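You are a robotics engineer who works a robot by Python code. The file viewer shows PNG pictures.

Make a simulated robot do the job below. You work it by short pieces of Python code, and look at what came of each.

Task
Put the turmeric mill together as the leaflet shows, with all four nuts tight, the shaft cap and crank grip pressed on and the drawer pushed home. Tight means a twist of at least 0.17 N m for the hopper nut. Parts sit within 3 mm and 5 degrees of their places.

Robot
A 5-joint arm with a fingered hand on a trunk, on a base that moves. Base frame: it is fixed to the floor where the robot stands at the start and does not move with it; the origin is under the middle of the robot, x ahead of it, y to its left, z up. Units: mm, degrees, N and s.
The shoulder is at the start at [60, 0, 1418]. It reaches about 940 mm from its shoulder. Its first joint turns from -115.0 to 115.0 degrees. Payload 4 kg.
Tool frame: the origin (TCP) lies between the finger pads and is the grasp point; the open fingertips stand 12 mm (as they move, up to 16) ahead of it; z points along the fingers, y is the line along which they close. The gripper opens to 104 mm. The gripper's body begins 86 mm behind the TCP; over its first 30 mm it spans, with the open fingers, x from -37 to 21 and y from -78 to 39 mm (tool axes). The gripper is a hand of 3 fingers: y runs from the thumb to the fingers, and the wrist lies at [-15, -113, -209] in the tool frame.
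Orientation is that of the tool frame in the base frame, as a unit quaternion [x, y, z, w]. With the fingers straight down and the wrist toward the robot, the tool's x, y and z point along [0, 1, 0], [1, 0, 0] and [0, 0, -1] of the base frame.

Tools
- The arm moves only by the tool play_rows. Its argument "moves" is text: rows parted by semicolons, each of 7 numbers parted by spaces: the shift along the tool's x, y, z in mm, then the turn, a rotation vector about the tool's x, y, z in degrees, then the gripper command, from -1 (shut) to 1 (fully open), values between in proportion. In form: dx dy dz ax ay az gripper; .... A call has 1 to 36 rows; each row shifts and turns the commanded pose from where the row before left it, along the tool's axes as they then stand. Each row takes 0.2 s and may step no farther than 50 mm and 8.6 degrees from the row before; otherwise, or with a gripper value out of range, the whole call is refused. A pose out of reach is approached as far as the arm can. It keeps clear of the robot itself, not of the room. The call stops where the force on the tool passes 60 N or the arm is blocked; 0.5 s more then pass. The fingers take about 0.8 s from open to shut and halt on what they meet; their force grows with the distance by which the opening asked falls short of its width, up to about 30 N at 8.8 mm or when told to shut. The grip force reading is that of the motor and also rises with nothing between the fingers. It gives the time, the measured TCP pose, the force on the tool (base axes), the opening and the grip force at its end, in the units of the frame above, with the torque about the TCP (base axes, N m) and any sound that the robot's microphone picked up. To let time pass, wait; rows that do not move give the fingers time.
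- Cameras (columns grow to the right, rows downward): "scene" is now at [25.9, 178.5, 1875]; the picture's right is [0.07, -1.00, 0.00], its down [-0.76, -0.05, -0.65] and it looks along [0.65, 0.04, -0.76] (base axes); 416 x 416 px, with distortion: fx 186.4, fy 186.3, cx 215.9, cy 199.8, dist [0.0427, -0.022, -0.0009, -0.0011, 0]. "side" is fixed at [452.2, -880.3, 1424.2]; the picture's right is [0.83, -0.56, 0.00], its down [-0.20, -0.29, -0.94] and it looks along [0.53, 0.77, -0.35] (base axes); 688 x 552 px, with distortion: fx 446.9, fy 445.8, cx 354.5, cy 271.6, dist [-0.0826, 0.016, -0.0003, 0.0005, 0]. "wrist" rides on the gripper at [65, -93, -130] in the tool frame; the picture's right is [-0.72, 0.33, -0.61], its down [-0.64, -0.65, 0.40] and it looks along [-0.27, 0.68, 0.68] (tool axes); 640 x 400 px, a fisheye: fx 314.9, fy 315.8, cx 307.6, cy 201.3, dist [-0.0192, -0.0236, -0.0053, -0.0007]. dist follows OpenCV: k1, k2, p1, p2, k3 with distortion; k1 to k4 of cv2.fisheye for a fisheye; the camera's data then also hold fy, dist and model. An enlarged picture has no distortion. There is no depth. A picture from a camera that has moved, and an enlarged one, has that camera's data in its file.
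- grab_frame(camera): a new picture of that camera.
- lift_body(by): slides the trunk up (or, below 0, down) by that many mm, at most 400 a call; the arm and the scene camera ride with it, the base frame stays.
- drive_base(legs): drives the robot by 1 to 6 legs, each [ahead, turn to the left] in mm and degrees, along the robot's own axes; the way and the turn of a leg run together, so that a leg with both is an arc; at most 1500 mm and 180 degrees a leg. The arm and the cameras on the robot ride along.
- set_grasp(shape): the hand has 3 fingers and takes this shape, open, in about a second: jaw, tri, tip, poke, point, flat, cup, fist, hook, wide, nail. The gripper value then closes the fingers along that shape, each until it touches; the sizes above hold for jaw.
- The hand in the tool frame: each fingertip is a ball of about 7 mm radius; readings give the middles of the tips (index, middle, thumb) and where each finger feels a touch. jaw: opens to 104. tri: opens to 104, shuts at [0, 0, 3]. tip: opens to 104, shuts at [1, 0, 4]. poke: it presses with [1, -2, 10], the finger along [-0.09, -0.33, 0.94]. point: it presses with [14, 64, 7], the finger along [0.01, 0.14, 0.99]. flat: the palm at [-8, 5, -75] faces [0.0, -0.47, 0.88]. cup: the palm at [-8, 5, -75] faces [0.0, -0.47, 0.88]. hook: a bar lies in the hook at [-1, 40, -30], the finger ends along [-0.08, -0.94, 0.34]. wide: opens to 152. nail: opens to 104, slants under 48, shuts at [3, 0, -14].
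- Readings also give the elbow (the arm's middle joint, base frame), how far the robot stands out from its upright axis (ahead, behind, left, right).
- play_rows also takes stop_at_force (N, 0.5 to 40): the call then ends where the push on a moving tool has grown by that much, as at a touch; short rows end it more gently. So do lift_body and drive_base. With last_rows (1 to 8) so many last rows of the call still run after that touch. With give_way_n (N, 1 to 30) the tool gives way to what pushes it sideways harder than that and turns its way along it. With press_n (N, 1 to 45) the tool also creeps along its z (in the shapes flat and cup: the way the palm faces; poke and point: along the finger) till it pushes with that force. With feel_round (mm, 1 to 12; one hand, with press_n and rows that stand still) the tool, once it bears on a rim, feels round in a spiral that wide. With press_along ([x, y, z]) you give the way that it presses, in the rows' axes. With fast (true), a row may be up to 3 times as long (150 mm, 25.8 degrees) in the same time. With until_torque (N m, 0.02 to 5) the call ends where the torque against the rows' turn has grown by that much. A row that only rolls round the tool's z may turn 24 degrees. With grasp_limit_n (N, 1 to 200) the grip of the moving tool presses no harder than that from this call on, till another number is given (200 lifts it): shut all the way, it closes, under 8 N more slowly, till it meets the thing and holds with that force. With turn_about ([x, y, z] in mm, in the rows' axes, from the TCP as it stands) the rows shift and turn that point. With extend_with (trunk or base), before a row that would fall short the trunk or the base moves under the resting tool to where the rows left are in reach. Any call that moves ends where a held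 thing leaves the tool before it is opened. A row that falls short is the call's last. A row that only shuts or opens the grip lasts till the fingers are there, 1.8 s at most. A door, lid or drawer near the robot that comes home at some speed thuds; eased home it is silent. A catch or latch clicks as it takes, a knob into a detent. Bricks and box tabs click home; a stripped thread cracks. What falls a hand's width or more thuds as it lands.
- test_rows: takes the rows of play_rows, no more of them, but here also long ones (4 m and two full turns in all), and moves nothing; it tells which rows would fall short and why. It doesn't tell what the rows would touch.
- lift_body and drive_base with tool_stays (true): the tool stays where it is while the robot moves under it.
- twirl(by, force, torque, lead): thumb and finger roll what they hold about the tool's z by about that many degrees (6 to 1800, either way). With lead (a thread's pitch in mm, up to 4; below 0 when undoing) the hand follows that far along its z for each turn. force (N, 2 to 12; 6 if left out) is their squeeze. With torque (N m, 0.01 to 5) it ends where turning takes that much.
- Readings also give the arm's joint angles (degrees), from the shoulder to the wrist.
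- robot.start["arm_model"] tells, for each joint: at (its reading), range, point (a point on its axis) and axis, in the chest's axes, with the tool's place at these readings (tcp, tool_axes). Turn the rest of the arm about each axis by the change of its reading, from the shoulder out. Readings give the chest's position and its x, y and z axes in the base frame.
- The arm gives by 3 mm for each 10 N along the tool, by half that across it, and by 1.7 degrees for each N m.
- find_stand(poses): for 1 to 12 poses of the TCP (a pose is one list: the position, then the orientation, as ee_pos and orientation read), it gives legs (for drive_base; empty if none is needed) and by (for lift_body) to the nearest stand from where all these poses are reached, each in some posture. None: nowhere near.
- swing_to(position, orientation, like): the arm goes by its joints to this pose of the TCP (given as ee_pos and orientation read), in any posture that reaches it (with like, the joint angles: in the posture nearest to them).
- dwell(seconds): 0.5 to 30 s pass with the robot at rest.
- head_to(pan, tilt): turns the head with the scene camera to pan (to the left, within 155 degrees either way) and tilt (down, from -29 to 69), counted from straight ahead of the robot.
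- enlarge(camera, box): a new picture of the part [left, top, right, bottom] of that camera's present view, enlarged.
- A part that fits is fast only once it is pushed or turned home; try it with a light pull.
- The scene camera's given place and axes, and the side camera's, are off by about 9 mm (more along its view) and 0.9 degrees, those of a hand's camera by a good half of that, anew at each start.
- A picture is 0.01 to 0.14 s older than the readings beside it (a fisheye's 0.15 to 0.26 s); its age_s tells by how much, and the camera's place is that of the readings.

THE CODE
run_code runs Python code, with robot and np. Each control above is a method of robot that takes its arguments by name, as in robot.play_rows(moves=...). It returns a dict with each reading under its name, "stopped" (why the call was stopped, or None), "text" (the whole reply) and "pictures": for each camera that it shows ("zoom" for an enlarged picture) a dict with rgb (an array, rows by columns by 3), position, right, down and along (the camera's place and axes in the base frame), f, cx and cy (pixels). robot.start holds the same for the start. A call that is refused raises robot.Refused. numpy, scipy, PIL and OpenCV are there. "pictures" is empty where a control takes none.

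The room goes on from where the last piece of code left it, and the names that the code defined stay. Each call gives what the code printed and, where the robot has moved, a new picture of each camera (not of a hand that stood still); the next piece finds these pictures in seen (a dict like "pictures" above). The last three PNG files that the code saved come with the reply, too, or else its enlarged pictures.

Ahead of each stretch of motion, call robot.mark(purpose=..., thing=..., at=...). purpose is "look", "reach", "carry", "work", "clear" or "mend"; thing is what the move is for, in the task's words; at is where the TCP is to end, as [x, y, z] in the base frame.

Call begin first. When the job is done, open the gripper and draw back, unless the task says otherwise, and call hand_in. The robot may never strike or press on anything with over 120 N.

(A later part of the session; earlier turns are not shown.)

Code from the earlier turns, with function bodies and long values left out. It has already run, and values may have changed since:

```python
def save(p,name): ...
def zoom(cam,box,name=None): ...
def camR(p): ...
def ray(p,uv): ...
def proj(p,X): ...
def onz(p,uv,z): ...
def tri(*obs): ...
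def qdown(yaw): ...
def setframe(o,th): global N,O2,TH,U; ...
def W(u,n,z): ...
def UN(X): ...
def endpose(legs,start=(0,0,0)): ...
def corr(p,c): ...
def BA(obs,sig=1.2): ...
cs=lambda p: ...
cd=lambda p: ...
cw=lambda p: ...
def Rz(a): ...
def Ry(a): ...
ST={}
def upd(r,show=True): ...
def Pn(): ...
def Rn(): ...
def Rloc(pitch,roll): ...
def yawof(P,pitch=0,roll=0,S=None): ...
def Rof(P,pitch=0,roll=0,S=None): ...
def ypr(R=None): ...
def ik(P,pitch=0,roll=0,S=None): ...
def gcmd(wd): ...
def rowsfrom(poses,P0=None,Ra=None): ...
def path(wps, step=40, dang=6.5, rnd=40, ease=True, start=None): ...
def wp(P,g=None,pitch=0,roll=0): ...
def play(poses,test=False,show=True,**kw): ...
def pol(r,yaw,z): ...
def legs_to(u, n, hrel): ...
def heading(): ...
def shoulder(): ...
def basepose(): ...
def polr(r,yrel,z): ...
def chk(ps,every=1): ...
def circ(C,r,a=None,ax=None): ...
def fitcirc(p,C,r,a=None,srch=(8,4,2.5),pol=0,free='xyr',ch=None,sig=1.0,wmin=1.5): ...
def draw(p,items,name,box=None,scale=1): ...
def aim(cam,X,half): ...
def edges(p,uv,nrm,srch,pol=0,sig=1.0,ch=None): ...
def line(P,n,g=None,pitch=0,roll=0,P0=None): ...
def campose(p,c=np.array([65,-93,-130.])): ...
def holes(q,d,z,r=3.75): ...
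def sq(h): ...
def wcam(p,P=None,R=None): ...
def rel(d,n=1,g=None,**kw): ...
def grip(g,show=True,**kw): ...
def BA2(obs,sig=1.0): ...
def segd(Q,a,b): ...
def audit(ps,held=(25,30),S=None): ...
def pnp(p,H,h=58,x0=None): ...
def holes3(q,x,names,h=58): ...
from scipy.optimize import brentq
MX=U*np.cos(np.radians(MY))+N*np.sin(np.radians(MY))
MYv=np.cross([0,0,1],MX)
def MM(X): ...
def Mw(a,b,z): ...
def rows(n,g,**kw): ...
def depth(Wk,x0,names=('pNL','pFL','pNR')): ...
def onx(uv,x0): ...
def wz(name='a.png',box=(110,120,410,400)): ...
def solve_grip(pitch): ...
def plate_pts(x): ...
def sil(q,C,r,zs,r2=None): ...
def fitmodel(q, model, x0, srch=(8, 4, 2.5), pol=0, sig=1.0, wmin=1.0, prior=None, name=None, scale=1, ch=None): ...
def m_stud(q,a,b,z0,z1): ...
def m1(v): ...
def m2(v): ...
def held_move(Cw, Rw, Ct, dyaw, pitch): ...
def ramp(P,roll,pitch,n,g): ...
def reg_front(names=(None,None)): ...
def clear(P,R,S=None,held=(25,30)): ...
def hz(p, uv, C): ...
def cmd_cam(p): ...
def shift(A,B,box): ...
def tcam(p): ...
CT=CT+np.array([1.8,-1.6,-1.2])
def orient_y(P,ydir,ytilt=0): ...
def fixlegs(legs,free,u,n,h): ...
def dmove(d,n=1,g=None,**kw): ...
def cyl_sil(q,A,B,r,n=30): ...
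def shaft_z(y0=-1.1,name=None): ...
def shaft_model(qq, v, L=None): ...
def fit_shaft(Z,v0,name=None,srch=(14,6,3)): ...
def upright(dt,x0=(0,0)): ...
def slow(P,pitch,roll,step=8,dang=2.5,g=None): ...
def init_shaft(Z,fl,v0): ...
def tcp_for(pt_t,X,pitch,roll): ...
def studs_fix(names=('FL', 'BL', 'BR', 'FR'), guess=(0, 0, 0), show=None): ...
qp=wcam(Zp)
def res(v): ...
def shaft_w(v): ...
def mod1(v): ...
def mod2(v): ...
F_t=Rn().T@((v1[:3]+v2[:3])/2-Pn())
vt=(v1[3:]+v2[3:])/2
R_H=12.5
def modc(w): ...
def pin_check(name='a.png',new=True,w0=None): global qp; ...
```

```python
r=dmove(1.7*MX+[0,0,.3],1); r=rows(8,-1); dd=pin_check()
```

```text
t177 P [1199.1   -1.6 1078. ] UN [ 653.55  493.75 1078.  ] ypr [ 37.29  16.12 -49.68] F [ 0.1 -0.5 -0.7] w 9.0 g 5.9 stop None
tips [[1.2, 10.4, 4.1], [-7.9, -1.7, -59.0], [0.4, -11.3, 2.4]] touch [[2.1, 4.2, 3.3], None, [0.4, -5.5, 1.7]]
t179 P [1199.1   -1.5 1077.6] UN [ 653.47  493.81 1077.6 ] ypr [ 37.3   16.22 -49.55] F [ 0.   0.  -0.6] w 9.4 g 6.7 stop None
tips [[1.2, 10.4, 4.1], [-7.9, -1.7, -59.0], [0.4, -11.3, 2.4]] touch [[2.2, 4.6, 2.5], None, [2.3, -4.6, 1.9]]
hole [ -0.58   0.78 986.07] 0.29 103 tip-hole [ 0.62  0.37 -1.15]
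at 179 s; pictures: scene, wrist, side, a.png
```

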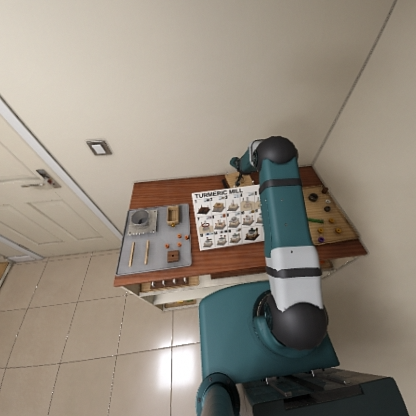

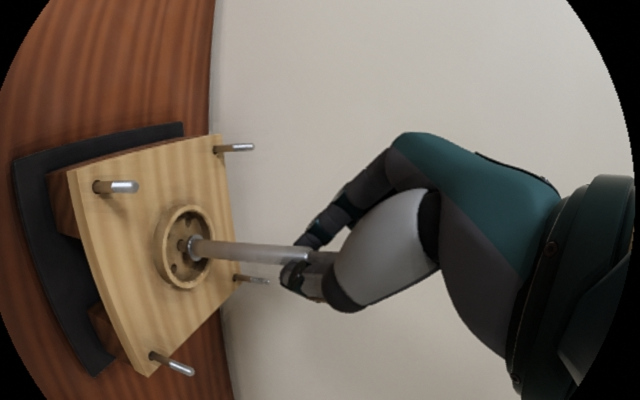

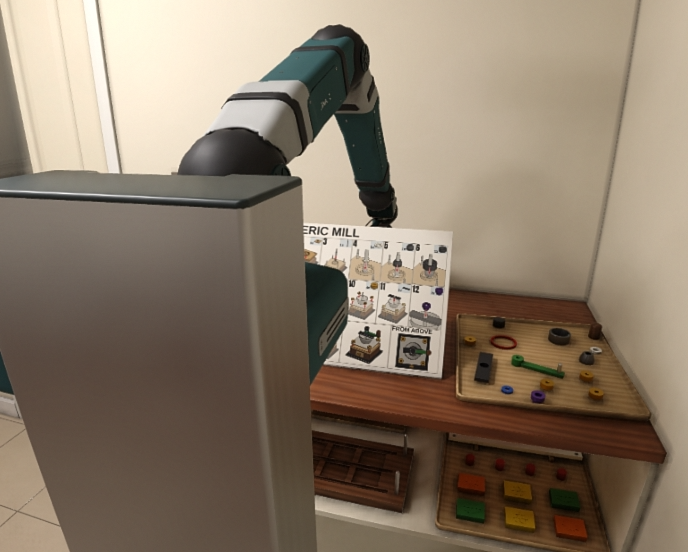

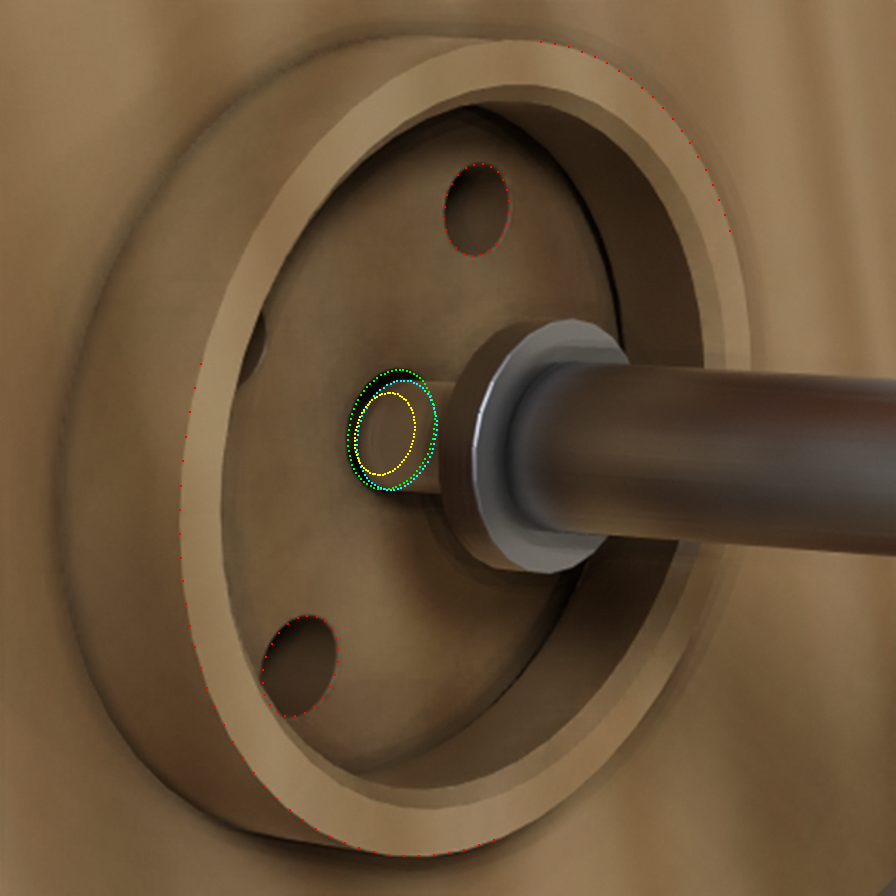

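```python
r=dmove([0,0,-14],9,stop_at_force=3); wz('a.png',(150,205,230,285))
```

```text
t181 P [1199.5   -3.  1064.7] UN [ 654.87  493.13 1064.7 ] ypr [ 37.3   16.22 -49.55] F [ 0.5  0.5 -0.2] w 9.4 g 5.9 stop None
tips [[1.2, 10.4, 4.1], [-7.9, -1.7, -59.0], [0.4, -11.3, 2.4]] touch [[2.0, 4.3, 2.6], None, [0.7, -4.9, 2.1]]
at 181 s; pictures: scene, wrist, side, a.png
```

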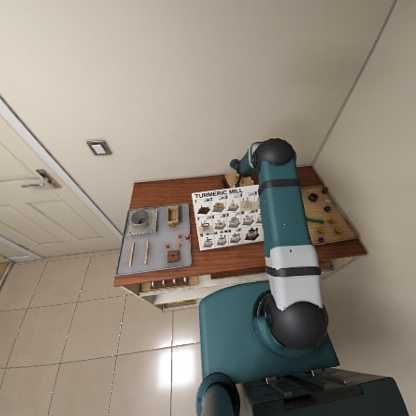

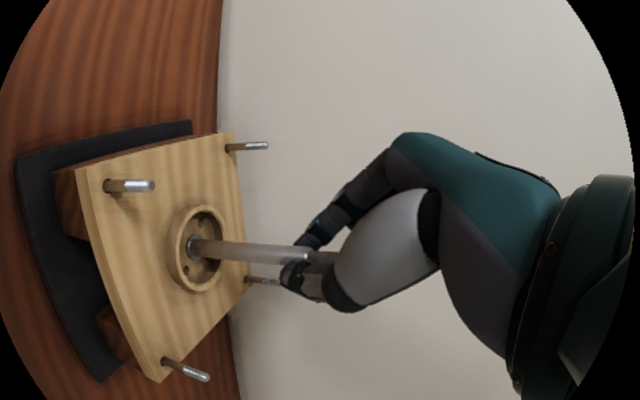

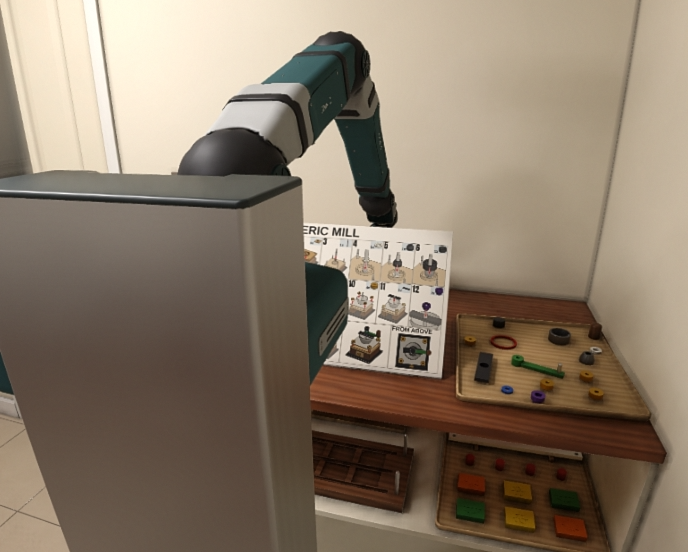

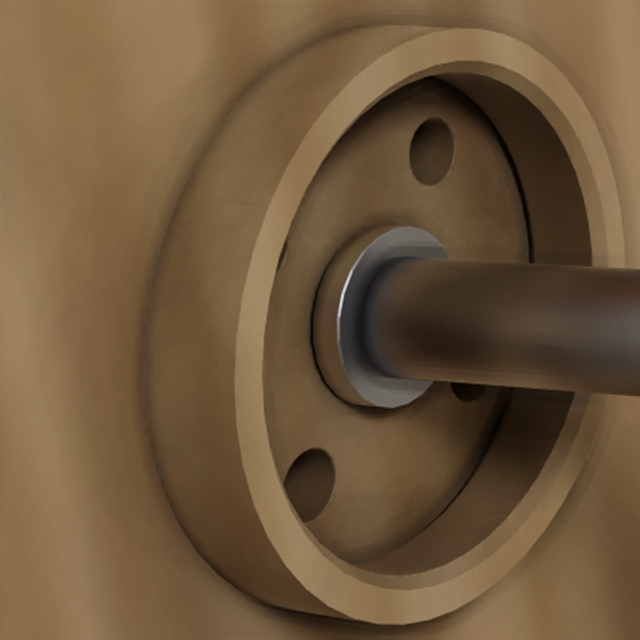

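```python
SA=zoom('side',[540,315,620,379],'a.png'); SB=zoom('side',[455,308,535,372],'b.png'); SC=zoom('side',[490,345,615,410],'c.png')
```

```text
at 181 s; pictures: a.png, b.png, c.png
```

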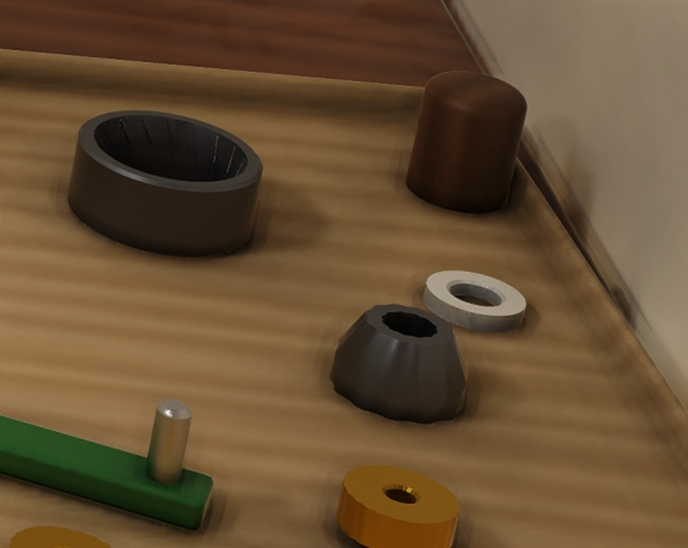

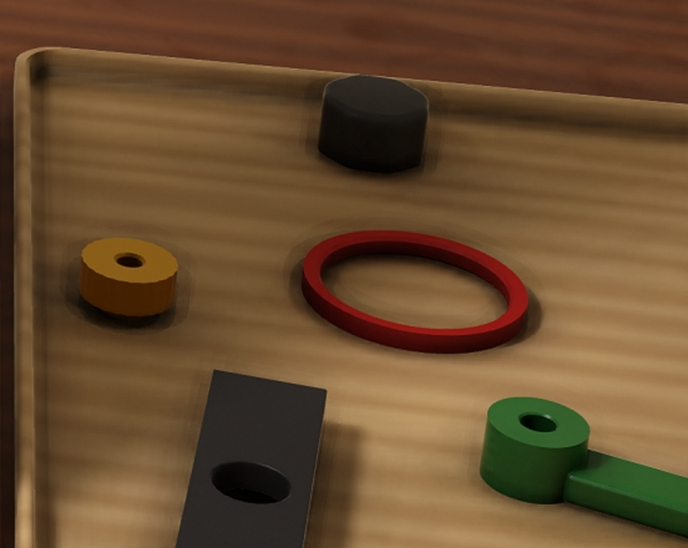

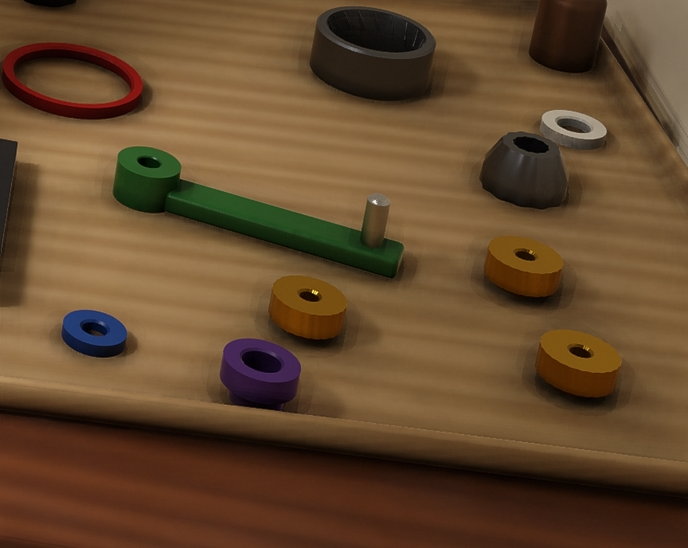

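```python
qa,qb,qc=cd(SA),cd(SB),cd(SC); ZF=922.5
def part(q,top,L,R,front_top,front_bot,name,base_off=0):
    # solve the top's height so that the front bottom edge stands on the tray
    def f(z):
        C=onz(q,top,z); r=np.linalg.norm(onz(q,L,z)-onz(q,R,z))/2; d=q['position']-C; d[2]=0; d/=np.linalg.norm(d)
        return C,r,hz(q,front_bot,C+d*r)[0]
    z=brentq(lambda z:f(z)[2]-(ZF+base_off),ZF+1,ZF+60); C,r,_=f(z); print(name,UN(C),'dia %.1f'%(2*r),'h %.1f'%(z-ZF)); return C
PP_={}
PP_['washer']=part(qa,(475,294),(424,288),(526,300),None,(475,332),'washer')
PP_['ringb']=part(qa,(170,151),(78,142),(263,161),None,(165,253),'ring burr')
PP_['red']=part(qb,(415,284),(303,271),(528,297),None,(418,351),'red ring')
PP_['hub']=part(qb,(538,422),(487,417),(590,427),None,(530,502),'hub')
PP_['blue']=part(qc,(95,328),(63,325),(127,331),None,(94,356),'blue')
PP_['cap']=part(qb,(375,96),(323,92),(429,101),None,(371,172),'cap')
PP_['grip']=part(qa,(475,96),(423,92),(527,103),None,(459,211),'grip')
for n,qq_,t,L,R,b in [('nut2',qa,(400,494),(342,487),(459,501),None),('nut4',qb,(129,260),(81,256),(177,264),(127,316)),('nut1',qc,(310,295),(271,291),(347,299),(306,338)),('nut3',qc,(581,350),(540,346),(622,355),(576,396)),('purple',qc,(261,361),(222,357),(300,365),(259,404))]:
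    z=937.7 if n=='purple' else 936; C=onz(qq_,t,z); r=np.linalg.norm(onz(qq_,L,z)-onz(qq_,R,z))/2; d=qq_['position']-C; d[2]=0; d/=np.linalg.norm(d); PP_[n]=C
    print(n,UN(C),'dia %.1f'%(2*r),None if b is None else hz(qq_,b,C+d*r)[0])
Cb=onz(qa,(398,385),ZF+3); print('cone base',UN(Cb),np.linalg.norm(onz(qa,(331,377),ZF+3)-onz(qa,(467,393),ZF+3)),'top',hz(qa,(410,323),Cb),np.linalg.norm(onz(qa,(367,318),943)-onz(qa,(453,328),943)),np.linalg.norm(onz(qa,(382,320),943)-onz(qa,(438,326),943)))
print('holes: washer',np.linalg.norm(onz(qa,(448,291),926.5)-onz(qa,(502,297),926.5)),'red',np.linalg.norm(onz(qb,(320,273),927)-onz(qb,(510,294),927)),'ringb',np.linalg.norm(onz(qa,(94,143),943)-onz(qa,(247,159),943)))
print('wall',UN(onz(qa,(600,250),921)),UN(onz(qa,(500,100),921)),'tray rim',UN(onz(qa,(620,305),930)),UN(onz(qb,(20,300),930)))
print('bridge',UN(onz(qb,[(214,371),(327,390),(251,482)],937)))
```

```text
washer [1136.24  310.27  927.36] dia 25.3 h 4.9
ring burr [1063.06  346.91  942.14] dia 49.0 h 19.6
red ring [935.07 302.05 926.77] dia 58.4 h 4.3
hub [958.26 215.59 938.13] dia 24.4 h 15.6
blue [932.57 110.45 926.87] dia 22.3 h 4.4
cap [927.19 390.89 939.82] dia 29.8 h 17.3
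grip [1148.52  382.89  952.81] dia 27.2 h 30.3
nut2 [1089.4   185.42  936.  ] dia 26.1 None
nut4 [859.11 278.7  936.  ] dia 25.2 925.9
nut1 [1007.61  137.4   936.  ] dia 26.1 926.1
nut3 [1094.56  125.96  936.  ] dia 26.5 925.6
purple [984.7   88.38 937.7 ] dia 25.6 929.0
cone base [1106.25  258.03  925.5 ] 32.542391358683695 top (np.float64(943.9), 0.3) 20.442589353477487 13.377247888589917
holes: washer 13.445681354417564 red 49.31386375583391 ringb 40.43543012357193
wall [1180.41  357.91  921.  ] [1176.83  451.26  921.  ] tray rim [1170.94  308.73  930.  ] [831.56 260.1  930.  ]
bridge [[880.79 222.65 937.  ]
 [908.33 220.24 937.  ]
 [889.08 171.14 937.  ]]
at 181 s; pictures: none, as the robot has not moved
```

```python
robot.mark(purpose='clear',thing='shaft',at=list(Pn()+[0,0,80]))
y=ypr(); P0=Pn()
ps=[(P0,Rn(),gcmd(16)),(P0,Rn(),gcmd(28)),(P0,Rn(),gcmd(40))]+path([wp(P0+[0,0,50],pitch=y[1],roll=y[2],g=gcmd(44)),wp(P0+[0,0,90]+70*U,pitch=10,roll=-30,g=gcmd(70))],step=22,rnd=25,start=np.r_[P0,y[1],y[2],gcmd(40)])
if audit(ps): play(ps)
robot.mark(purpose='reach',thing='washer',at=list(PP_['washer']))
upd(robot.set_grasp(shape='nail')); ST['g']=1.0
WS=PP_['washer']; RO=9.
ps=path([wp(W(900,440,1150),pitch=3,roll=-8,g=gcmd(70)),wp(W(1095,300,1090),roll=RO,g=gcmd(45)),wp(W(1110,295,1020),roll=RO,g=gcmd(36))],rnd=[80,40],step=42)
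if audit(ps):
    play(ps); upd(robot.lift_body(by=-50))
    Zw=wz('a.png',(170,170,390,390)); Sh=zoom('side',[520,215,660,385],'b.png')
```

```text
rows 11 leaflet gap 33 wrist at [ 654.87  493.13 1064.7 ] D 562..587 wall 49
t186 P [1245.   -56.5 1155.5] UN [ 725.09  492.3  1155.5 ] ypr [ 30.68   9.84 -30.14] F [-0.6  1.  -1. ] w 74.1 g 0.1 stop None
t186 P [1245.1  -56.6 1155.4] UN [ 725.23  492.31 1155.4 ] ypr [ 30.97  10.06 -30.11] F [-0.3 -0.9  0.1] w 98.7 g 0.2 stop None
rows 14 leaflet gap 92 cam at [ 743.17  486.94 1154.85] D 587..634 wall 24
t190 P [1342.7 -477.9 1020.1] UN [1107.02  289.19 1020.1 ] ypr [-5.68 -0.04  9.59] F [-0.3  0.2  0.4] w 39.0 g 4.0 stop None
t191 P [1343.1 -476.6  973. ] UN [1106.31  290.35  973.  ] ypr [-5.49  0.05  9.71] F [0.3 0.2 0.4] w 36.5 g 0.1 stop None
at 191 s; pictures: scene, wrist, side, a.png, b.png
```

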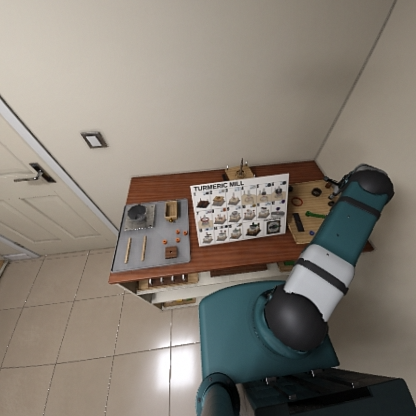

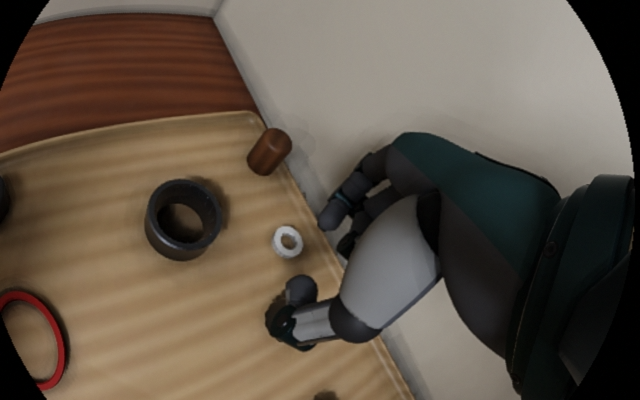

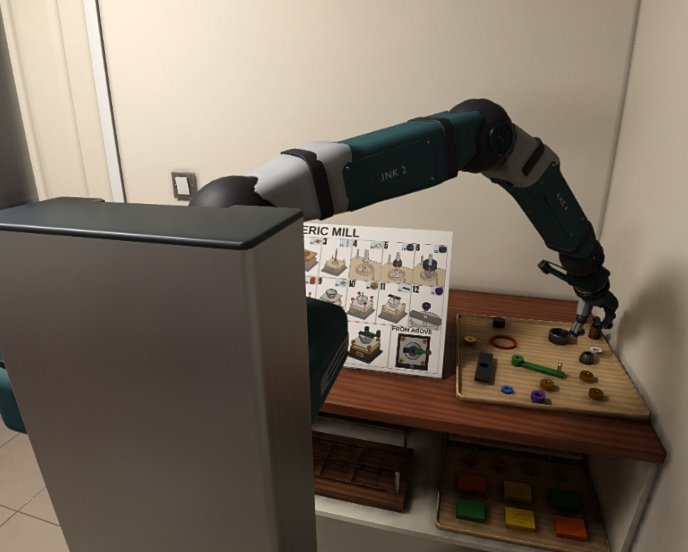

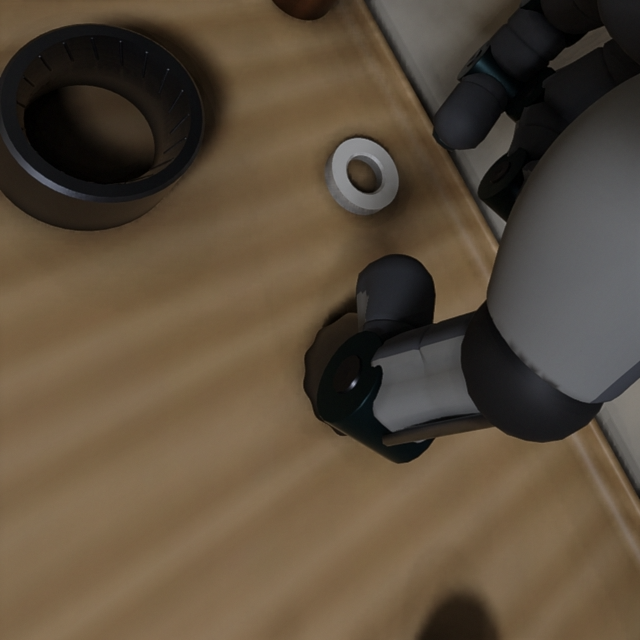

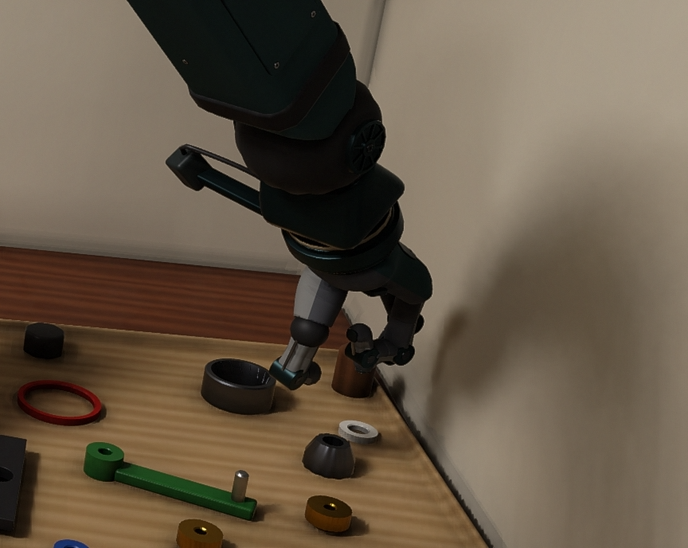

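```python
q=wcam(seen['wrist']); print('table edge',UN(onz(q,[(212,19),(238,70),(258,106)],921)))
Zw2=wz('a.png',(190,0,330,140)); Sh2=zoom('side',[560,285,640,349],'b.png')
q=wcam(Zw); x,e,k=fitcirc(q,onz(q,(365,173),927),12.3,a=np.r_[np.arange(-20,150,4)],srch=(6,3,2),pol=-1); print('washer',UN(x[:3]),x[3],e,k); WS=x[:3]
x,e,k=fitcirc(q,onz(q,(103,110),942),24,a=np.arange(-20,150,4),srch=(8,4,2)); print('ring burr',UN(x[:3]),x[3],e,k)
qs=cd(Sh2); T=lambda v:Pn()+Rn()@np.array(v,float)
draw(qs,[np.array([T(f) for f in ST['fingertips']]),np.array([T([0,50,-25]),T([0,60,-55]),T([-20,45,-45]),T([0,-50,-22])])],'b.png')
```

```text
table edge [[1177.    613.82  921.  ]
 [1177.51  508.07  921.  ]
 [1179.76  453.23  921.  ]]
washer [1138.33  312.85  927.  ] 12.456057736617375 0.0596597518770458 43
ring burr [1061.92  347.98  942.  ] 24.62768156815885 0.10967059646288557 41
at 191 s; pictures: a.png, b.png
```

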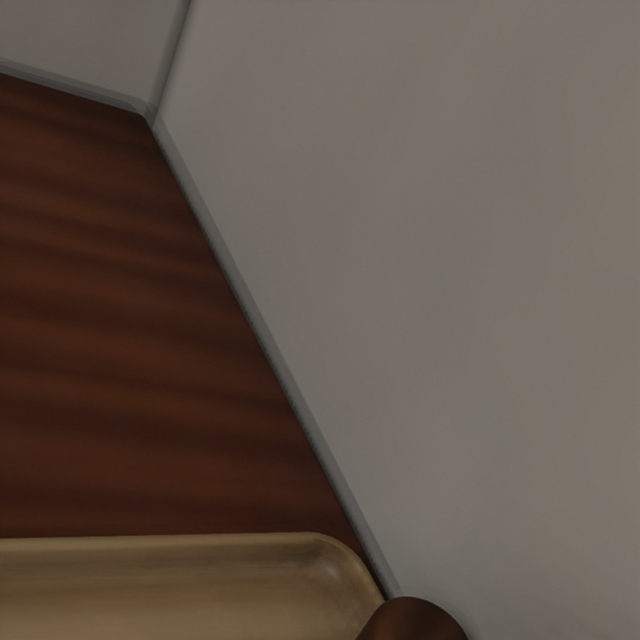

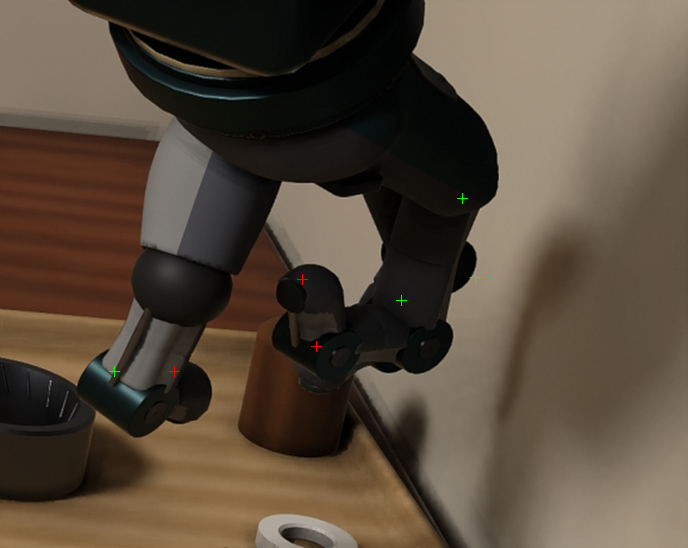

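```python
def plane_of(q,a,b): n=np.cross(ray(q,a),ray(q,b)); return n/np.linalg.norm(n),q['position']
n1,o1=plane_of(wcam(Zw2),(160,105),(189,0)); n2,o2=plane_of(cd(Sh),(366,85),(385,0))
for z in (1000,1100):
    A_=np.array([n1[:2],n2[:2]]); b_=[n1@o1-n1[2]*z,n2@o2-n2[2]*z]; print('wall corner',UN(np.r_[np.linalg.solve(A_,b_),z]))
def side_x(uv,x0):
    o=Rn().T@(qs['position']-Pn()); d=Rn().T@ray(qs,uv); return o+d*(x0-o[0])/d[0]
for n,uv,x0 in [('mid DIP',(340,356),-19),('mid PIP',(430,347),-26),('palm corner',(497,165),-26),('idx PIP edge',(476,265),3),('thumb DIP',(155,412),-9),('thumb tip',(187,390),2),('mid tip',(312,290),-9)]: 
    X=side_x(uv,x0); print(n,X,UN(T(X))[0]-UN(Pn())[0])
qw=tcam(Zw)
def wx(uv,x0): d=ray(qw,uv); return CT+d*(x0-CT[0])/d[0]
print('mid DIP cap',wx((500,178),0),'idx DIP cap',wx((480,60),12),'thumb cap',wx((348,375),12),'thumb tip',wx((397,292),2),'idx tip',wx((463,122),2)); print(ST['fingertips'])
```

```text
wall corner [1183.92  625.33 1000.  ]
wall corner [1190.84  643.16 1100.  ]
mid DIP [-19.     5.52 -27.7 ] 17.288609848221313
mid PIP [-26.    28.07 -30.46] 39.8335014050208
palm corner [-26.    29.23 -84.41] 44.24722999338201
idx PIP edge [  3.    79.45 -29.02] 64.63698601830129
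thumb DIP [ -9.  -42.3 -13.6] -28.252086501480562
thumb tip [  2.   -18.02  -8.62] -15.235635414306898
mid tip [ -9.     1.22 -42.5 ] 8.945286223176254
mid DIP cap [  0.    -1.58 -35.77] idx DIP cap [ 12.    28.93 -30.4 ] thumb cap [ 12.   -52.06 -28.56] thumb tip [  2.   -26.11 -15.77] idx tip [  2.    24.35 -15.62]
[[1.5, 24.9, -14.6], [-9.2, -4.1, -46.8], [1.9, -25.3, -15.9]]
at 191 s; pictures: none, as the robot has not moved
```

```python
robot.mark(purpose='reach',thing='washer',at=list(WS+[0,0,6]))
upd(robot.set_grasp(shape='poke')); ST['g']=1.0; print(ST['fingertips'])
pk=np.array([1.5,-0.5,3.2]); 
Pk=tcp_for(pk,np.r_[WS[:2],927+7+10],0,-18); print(UN(Pk),ik(Pk-[0,0,14],0,-18))
ps=path([wp(np.r_[Pk[:2],968],roll=-18),wp(Pk,roll=-18)],step=14,dang=5,rnd=10); audit(ps)
r=play(ps); print(r['fingertips'])
Zw=wz('a.png',(230,200,350,320)); Sh=zoom('side',[560,300,640,364],'b.png')
```

```text
t193 P [1343.  -477.6  970.7] UN [1106.99  289.62  970.7 ] ypr [-5.66  0.13  9.31] F [ 0.   0.  -0.2] w 0.2 g 0.1 stop None
[[1.0, 5.6, 4.5], [-9.6, -2.8, -41.7], [11.3, 1.9, -39.1]]
[1139.38  312.88  947.41] (array([46.01, 83.09, 39.67, 20.24]), np.float64(678.1882731978432))
rows 8 leaflet gap 174 cam at [1110.19  291.91  970.43] D 632..675 wall 20
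t195 P [1381.5 -486.4  947.1] UN [1138.92  312.87  947.1 ] ypr [ -4.68  -0.13 -18.04] F [-0.6 -0.2  0. ] w 0.2 g 0.0 stop None
[[1.4, 1.2, 3.7], [-8.5, -3.5, -46.6], [6.6, -3.0, -40.8]]
at 195 s; pictures: scene, wrist, side, a.png, b.png
```

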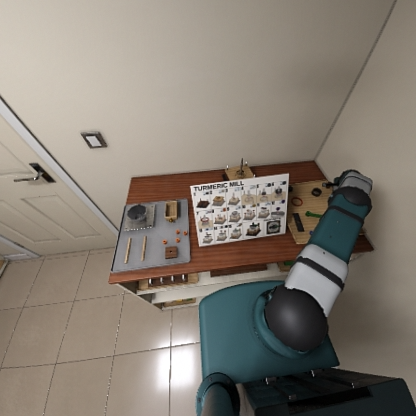

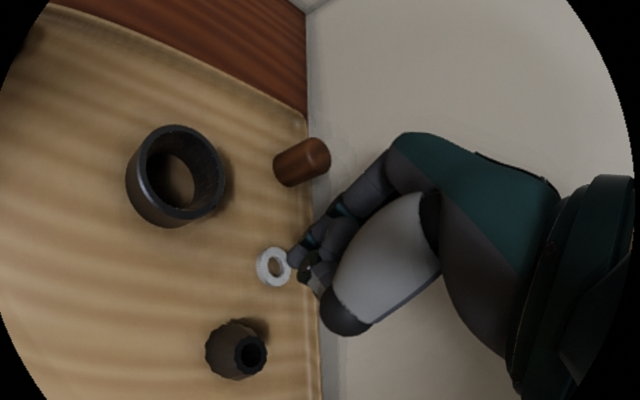

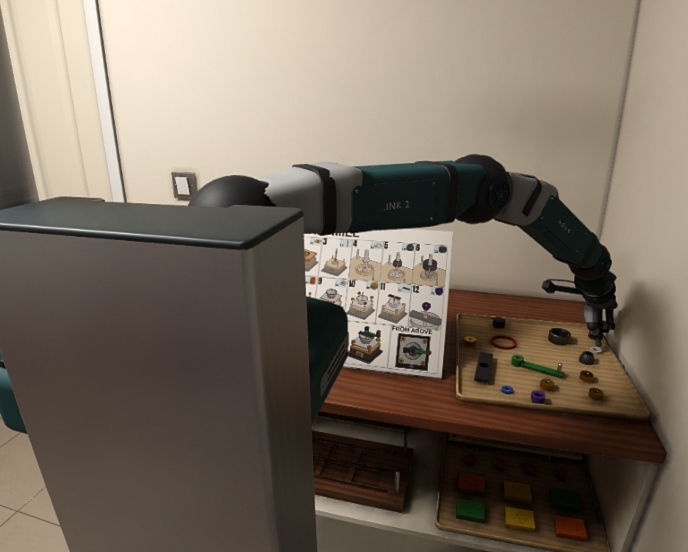

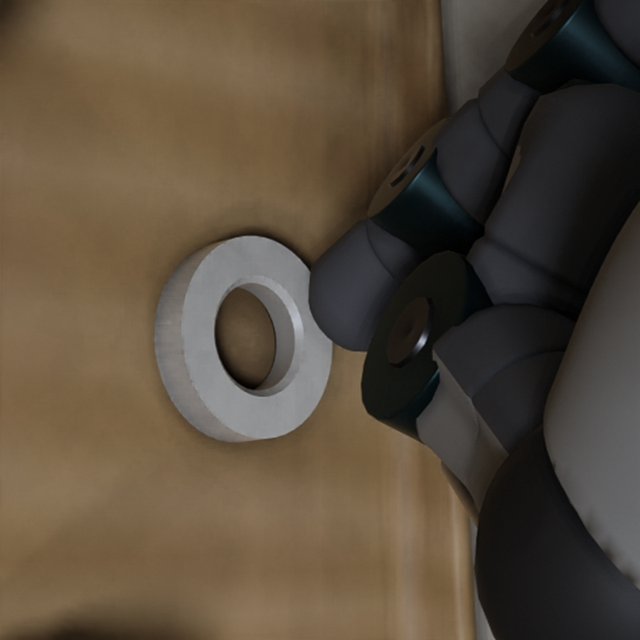

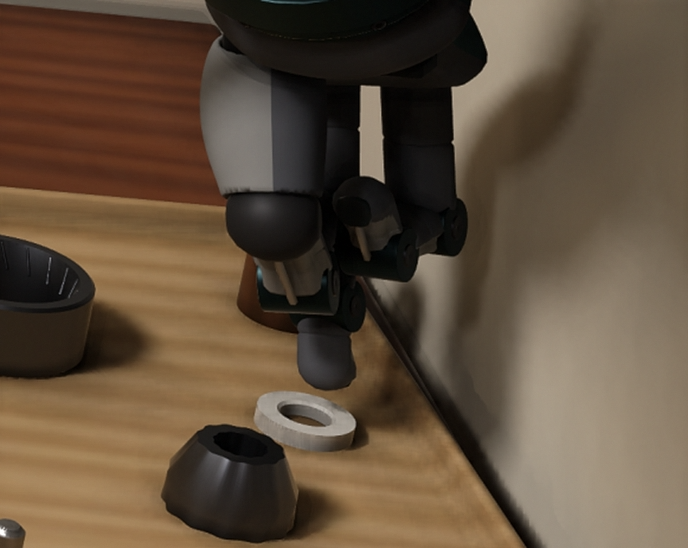

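```python
import inspect
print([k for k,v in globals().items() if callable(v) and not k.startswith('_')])
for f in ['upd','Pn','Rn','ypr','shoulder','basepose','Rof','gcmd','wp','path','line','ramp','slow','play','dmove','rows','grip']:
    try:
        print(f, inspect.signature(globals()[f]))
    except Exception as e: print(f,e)
print(ST)
print(UN(Pn()), ypr())
```

```text
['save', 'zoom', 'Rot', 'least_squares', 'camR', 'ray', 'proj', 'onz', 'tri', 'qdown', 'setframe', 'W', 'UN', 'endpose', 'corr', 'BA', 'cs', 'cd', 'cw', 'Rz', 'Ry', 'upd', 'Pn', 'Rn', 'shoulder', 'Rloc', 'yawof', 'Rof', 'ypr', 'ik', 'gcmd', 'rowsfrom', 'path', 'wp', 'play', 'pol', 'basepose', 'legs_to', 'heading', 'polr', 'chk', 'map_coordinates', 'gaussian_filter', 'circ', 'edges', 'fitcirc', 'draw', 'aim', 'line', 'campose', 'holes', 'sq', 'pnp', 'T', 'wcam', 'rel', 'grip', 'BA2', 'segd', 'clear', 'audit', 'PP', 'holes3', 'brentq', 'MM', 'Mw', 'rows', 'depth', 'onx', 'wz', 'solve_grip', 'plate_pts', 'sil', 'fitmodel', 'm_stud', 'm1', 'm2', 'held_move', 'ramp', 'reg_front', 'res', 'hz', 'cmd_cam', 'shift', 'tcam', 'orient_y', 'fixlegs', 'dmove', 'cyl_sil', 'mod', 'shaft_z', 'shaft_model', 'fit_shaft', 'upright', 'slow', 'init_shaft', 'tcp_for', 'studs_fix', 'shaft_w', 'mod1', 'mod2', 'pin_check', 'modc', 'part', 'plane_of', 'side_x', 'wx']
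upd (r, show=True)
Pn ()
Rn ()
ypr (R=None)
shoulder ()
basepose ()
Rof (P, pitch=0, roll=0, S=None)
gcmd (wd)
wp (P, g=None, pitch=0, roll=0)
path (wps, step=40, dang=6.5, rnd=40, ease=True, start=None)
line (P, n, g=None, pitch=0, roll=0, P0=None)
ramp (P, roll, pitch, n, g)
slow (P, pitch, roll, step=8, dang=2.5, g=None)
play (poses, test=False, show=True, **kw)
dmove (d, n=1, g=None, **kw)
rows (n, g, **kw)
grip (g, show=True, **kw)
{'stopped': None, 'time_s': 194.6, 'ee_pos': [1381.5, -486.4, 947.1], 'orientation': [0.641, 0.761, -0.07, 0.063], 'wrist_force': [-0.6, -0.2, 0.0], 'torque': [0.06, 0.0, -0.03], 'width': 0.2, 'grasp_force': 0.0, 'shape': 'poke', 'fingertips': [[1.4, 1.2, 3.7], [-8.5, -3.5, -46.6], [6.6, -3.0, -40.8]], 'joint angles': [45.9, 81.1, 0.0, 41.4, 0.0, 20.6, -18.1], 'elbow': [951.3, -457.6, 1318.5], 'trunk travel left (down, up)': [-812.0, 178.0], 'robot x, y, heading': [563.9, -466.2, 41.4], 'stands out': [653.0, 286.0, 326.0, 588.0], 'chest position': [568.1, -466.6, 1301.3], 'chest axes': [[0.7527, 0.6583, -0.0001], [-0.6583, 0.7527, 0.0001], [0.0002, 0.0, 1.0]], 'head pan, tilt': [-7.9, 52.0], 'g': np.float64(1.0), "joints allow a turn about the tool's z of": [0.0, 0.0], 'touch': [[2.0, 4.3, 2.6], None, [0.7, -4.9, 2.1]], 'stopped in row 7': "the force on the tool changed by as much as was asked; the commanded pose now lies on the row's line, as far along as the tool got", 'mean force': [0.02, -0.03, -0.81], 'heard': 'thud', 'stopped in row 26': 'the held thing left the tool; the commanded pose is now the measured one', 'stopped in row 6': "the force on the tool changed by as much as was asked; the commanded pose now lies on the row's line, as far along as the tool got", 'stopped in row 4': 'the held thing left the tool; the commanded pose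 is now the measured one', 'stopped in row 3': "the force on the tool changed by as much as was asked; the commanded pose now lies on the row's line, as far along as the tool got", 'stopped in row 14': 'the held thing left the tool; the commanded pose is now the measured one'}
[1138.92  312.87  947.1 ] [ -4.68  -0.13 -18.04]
at 195 s; pictures: none, as the robot has not moved
```

```python
import dis
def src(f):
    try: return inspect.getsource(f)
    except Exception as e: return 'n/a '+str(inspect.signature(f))
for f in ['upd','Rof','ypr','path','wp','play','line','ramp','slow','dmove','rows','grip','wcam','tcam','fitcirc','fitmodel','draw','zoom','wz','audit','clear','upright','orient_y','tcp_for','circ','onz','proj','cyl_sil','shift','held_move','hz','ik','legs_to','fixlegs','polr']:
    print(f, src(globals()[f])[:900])
print(PP_)
for c in ['scene','side','wrist']:
    r=robot.grab_frame(camera=c); save(r['pictures'][c]['rgb'],c+'.png') if False else None
    from PIL import Image
    Image.fromarray(r['pictures'][c]['rgb']).save(c+'.png')
```

```text
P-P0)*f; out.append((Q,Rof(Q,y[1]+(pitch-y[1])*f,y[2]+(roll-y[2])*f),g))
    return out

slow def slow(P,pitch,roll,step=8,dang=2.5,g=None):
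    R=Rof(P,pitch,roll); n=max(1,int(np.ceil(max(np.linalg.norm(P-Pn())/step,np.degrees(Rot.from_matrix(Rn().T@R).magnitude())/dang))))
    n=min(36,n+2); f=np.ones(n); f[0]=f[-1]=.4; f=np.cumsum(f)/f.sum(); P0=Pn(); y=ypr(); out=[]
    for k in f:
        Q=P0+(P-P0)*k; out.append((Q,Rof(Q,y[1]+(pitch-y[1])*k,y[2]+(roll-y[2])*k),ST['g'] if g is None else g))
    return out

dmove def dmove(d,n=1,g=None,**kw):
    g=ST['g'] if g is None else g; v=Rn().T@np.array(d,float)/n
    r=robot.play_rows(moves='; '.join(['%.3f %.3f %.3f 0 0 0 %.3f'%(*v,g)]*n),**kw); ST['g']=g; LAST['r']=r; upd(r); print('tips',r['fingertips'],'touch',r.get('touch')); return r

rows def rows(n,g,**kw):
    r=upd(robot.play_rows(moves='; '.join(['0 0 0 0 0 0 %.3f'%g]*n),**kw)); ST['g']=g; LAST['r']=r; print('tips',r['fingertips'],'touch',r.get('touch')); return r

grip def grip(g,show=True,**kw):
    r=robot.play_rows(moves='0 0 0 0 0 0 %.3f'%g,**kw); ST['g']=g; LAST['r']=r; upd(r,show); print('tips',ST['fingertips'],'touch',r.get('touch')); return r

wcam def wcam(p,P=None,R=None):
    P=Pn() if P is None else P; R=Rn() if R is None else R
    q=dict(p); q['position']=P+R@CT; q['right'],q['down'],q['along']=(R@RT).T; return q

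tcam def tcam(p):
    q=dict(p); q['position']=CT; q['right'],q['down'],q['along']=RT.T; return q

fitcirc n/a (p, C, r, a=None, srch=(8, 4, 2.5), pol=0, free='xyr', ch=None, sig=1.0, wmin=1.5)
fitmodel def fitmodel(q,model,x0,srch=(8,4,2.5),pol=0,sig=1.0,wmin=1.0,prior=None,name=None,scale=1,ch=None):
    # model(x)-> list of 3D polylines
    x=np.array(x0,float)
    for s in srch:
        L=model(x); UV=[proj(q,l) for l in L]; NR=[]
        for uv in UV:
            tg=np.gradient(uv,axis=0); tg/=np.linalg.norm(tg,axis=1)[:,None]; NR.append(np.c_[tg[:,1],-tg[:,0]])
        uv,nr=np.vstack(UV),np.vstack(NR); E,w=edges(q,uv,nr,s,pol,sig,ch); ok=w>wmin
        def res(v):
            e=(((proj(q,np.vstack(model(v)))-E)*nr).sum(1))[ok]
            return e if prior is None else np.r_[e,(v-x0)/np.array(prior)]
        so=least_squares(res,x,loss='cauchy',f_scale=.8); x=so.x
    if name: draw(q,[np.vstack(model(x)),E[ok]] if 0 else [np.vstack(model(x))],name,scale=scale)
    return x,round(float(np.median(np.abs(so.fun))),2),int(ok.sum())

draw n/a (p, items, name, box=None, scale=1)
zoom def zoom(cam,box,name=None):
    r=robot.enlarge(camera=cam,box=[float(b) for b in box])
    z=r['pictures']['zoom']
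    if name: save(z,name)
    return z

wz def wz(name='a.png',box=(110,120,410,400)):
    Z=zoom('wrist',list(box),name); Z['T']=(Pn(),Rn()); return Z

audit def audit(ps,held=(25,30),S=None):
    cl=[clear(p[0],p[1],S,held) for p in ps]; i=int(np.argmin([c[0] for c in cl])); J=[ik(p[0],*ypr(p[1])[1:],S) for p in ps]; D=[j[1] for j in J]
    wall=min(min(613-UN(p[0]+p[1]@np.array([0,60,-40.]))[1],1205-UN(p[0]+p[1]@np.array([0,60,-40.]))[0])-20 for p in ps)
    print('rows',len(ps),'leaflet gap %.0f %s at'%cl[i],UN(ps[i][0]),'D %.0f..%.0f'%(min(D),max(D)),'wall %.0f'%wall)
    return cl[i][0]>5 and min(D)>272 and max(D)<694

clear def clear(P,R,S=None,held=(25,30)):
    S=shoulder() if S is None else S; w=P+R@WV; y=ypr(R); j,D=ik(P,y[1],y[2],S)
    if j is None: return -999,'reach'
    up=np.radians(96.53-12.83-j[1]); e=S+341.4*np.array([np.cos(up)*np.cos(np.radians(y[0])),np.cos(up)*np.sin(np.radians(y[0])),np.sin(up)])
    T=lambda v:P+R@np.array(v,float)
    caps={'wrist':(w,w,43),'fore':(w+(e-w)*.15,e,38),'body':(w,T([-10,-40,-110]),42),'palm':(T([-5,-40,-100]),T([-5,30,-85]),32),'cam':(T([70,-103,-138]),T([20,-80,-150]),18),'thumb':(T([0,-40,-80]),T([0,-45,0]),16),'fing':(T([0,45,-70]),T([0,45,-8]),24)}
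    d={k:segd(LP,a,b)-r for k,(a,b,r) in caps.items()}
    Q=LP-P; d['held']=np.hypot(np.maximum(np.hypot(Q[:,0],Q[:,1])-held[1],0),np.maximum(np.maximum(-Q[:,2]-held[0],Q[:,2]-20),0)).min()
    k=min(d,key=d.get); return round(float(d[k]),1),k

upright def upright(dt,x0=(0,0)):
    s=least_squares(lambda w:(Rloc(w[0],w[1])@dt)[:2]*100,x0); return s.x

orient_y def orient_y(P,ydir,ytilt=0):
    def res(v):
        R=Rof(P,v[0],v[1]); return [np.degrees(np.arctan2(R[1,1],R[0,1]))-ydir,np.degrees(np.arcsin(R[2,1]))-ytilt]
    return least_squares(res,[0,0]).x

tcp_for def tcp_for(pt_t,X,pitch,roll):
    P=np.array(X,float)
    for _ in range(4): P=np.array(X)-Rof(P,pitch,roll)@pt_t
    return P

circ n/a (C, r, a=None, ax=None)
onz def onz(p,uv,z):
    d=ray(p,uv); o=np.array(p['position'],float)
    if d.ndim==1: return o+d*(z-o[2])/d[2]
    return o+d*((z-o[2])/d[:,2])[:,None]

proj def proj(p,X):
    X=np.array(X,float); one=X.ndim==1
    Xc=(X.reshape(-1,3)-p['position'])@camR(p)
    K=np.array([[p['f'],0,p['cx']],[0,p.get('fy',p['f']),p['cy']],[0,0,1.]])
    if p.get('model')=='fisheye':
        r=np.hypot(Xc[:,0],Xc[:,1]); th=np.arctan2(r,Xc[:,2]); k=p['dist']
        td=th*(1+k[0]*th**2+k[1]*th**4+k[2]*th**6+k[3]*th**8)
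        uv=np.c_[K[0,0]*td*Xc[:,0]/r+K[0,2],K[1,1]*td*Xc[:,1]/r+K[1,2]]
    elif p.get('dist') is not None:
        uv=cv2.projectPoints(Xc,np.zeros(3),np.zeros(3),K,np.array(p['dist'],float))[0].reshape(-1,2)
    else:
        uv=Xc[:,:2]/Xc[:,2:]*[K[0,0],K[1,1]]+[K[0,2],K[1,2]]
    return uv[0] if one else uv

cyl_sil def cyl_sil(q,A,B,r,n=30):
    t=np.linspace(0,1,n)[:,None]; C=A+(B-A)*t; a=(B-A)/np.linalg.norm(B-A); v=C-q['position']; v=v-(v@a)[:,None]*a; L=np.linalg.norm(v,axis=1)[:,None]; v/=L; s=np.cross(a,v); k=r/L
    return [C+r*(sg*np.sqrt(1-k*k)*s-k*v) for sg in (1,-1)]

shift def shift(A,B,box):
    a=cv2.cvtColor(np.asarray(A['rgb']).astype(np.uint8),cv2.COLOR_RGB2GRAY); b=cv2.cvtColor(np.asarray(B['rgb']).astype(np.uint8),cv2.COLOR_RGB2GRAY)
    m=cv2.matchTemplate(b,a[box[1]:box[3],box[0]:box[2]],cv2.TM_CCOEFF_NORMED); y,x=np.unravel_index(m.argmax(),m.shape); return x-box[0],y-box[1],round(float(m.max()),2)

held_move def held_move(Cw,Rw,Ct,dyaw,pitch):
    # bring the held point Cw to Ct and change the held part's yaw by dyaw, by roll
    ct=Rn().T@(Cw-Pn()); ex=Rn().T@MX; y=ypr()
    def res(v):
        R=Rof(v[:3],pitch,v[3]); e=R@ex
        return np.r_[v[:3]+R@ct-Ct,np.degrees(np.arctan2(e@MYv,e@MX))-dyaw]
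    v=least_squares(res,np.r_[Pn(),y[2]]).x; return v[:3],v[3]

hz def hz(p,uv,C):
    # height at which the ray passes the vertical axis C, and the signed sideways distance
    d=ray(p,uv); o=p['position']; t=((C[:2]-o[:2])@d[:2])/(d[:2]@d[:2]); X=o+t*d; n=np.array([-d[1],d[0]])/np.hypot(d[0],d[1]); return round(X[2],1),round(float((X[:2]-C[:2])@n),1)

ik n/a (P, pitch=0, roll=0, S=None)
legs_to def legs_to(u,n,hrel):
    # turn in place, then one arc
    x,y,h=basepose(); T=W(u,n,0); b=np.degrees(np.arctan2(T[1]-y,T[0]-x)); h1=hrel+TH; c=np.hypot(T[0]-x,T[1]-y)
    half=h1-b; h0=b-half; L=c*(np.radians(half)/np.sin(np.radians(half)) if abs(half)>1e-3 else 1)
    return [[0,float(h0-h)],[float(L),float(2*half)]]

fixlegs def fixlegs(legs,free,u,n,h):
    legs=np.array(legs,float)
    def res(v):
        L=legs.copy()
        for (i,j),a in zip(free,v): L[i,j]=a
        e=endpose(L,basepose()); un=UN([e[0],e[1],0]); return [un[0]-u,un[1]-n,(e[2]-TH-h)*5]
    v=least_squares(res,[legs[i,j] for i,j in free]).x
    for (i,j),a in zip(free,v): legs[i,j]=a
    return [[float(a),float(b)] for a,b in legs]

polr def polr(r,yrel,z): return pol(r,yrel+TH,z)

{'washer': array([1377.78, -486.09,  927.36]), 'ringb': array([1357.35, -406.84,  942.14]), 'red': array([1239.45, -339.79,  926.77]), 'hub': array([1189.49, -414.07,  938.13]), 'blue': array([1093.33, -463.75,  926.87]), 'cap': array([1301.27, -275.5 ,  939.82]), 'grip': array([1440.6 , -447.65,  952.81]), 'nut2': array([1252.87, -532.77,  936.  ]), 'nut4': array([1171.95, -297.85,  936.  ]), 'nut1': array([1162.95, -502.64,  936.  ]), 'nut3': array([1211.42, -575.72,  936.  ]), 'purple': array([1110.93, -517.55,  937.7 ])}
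at 195 s; pictures: scene.png, side.png, wrist.png
```

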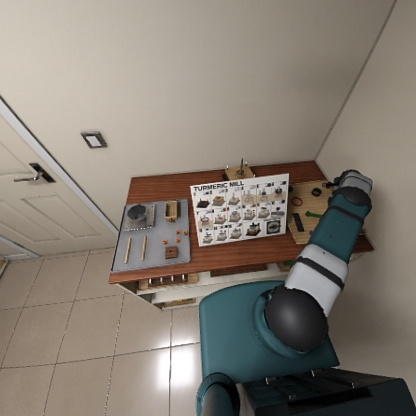

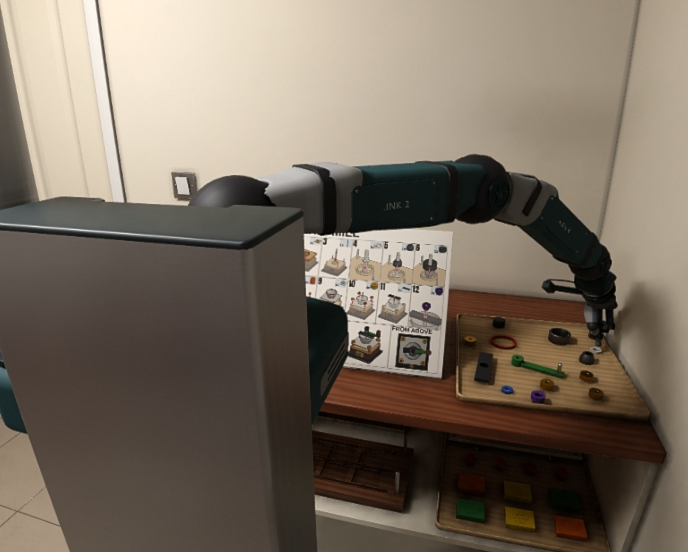

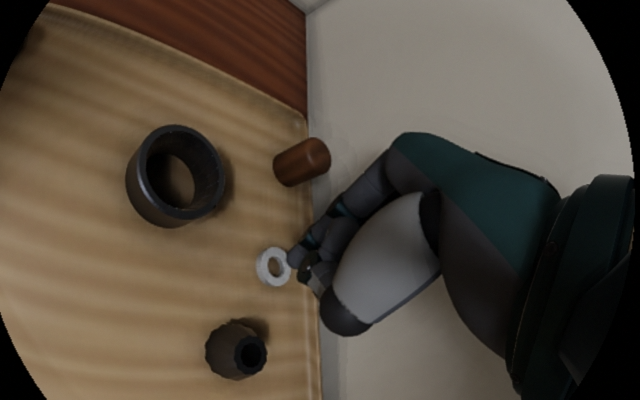

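```python
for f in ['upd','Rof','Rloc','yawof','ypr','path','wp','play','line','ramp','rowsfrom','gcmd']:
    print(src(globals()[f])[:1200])
tip=Pn()+Rn()@np.array([1.4,1.2,3.7]); print('tip',UN(tip),'WS',UN(WS))
Zs=zoom('side',[550,290,640,380],'a.png')
Zw=wz('b.png',(220,200,360,320))
```

```text
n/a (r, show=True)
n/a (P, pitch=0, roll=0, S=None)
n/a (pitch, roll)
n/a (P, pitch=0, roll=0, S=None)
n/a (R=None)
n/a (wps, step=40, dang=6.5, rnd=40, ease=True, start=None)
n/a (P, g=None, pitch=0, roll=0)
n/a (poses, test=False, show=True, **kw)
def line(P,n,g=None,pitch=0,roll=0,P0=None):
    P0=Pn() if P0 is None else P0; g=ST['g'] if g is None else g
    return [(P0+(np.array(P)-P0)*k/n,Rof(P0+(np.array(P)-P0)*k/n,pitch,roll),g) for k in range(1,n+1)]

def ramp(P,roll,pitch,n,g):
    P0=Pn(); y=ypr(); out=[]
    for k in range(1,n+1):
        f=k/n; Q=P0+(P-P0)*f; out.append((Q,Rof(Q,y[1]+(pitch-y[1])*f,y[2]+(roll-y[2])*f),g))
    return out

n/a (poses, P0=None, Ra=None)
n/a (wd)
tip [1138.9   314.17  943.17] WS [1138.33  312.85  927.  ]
at 195 s; pictures: a.png, b.png
```

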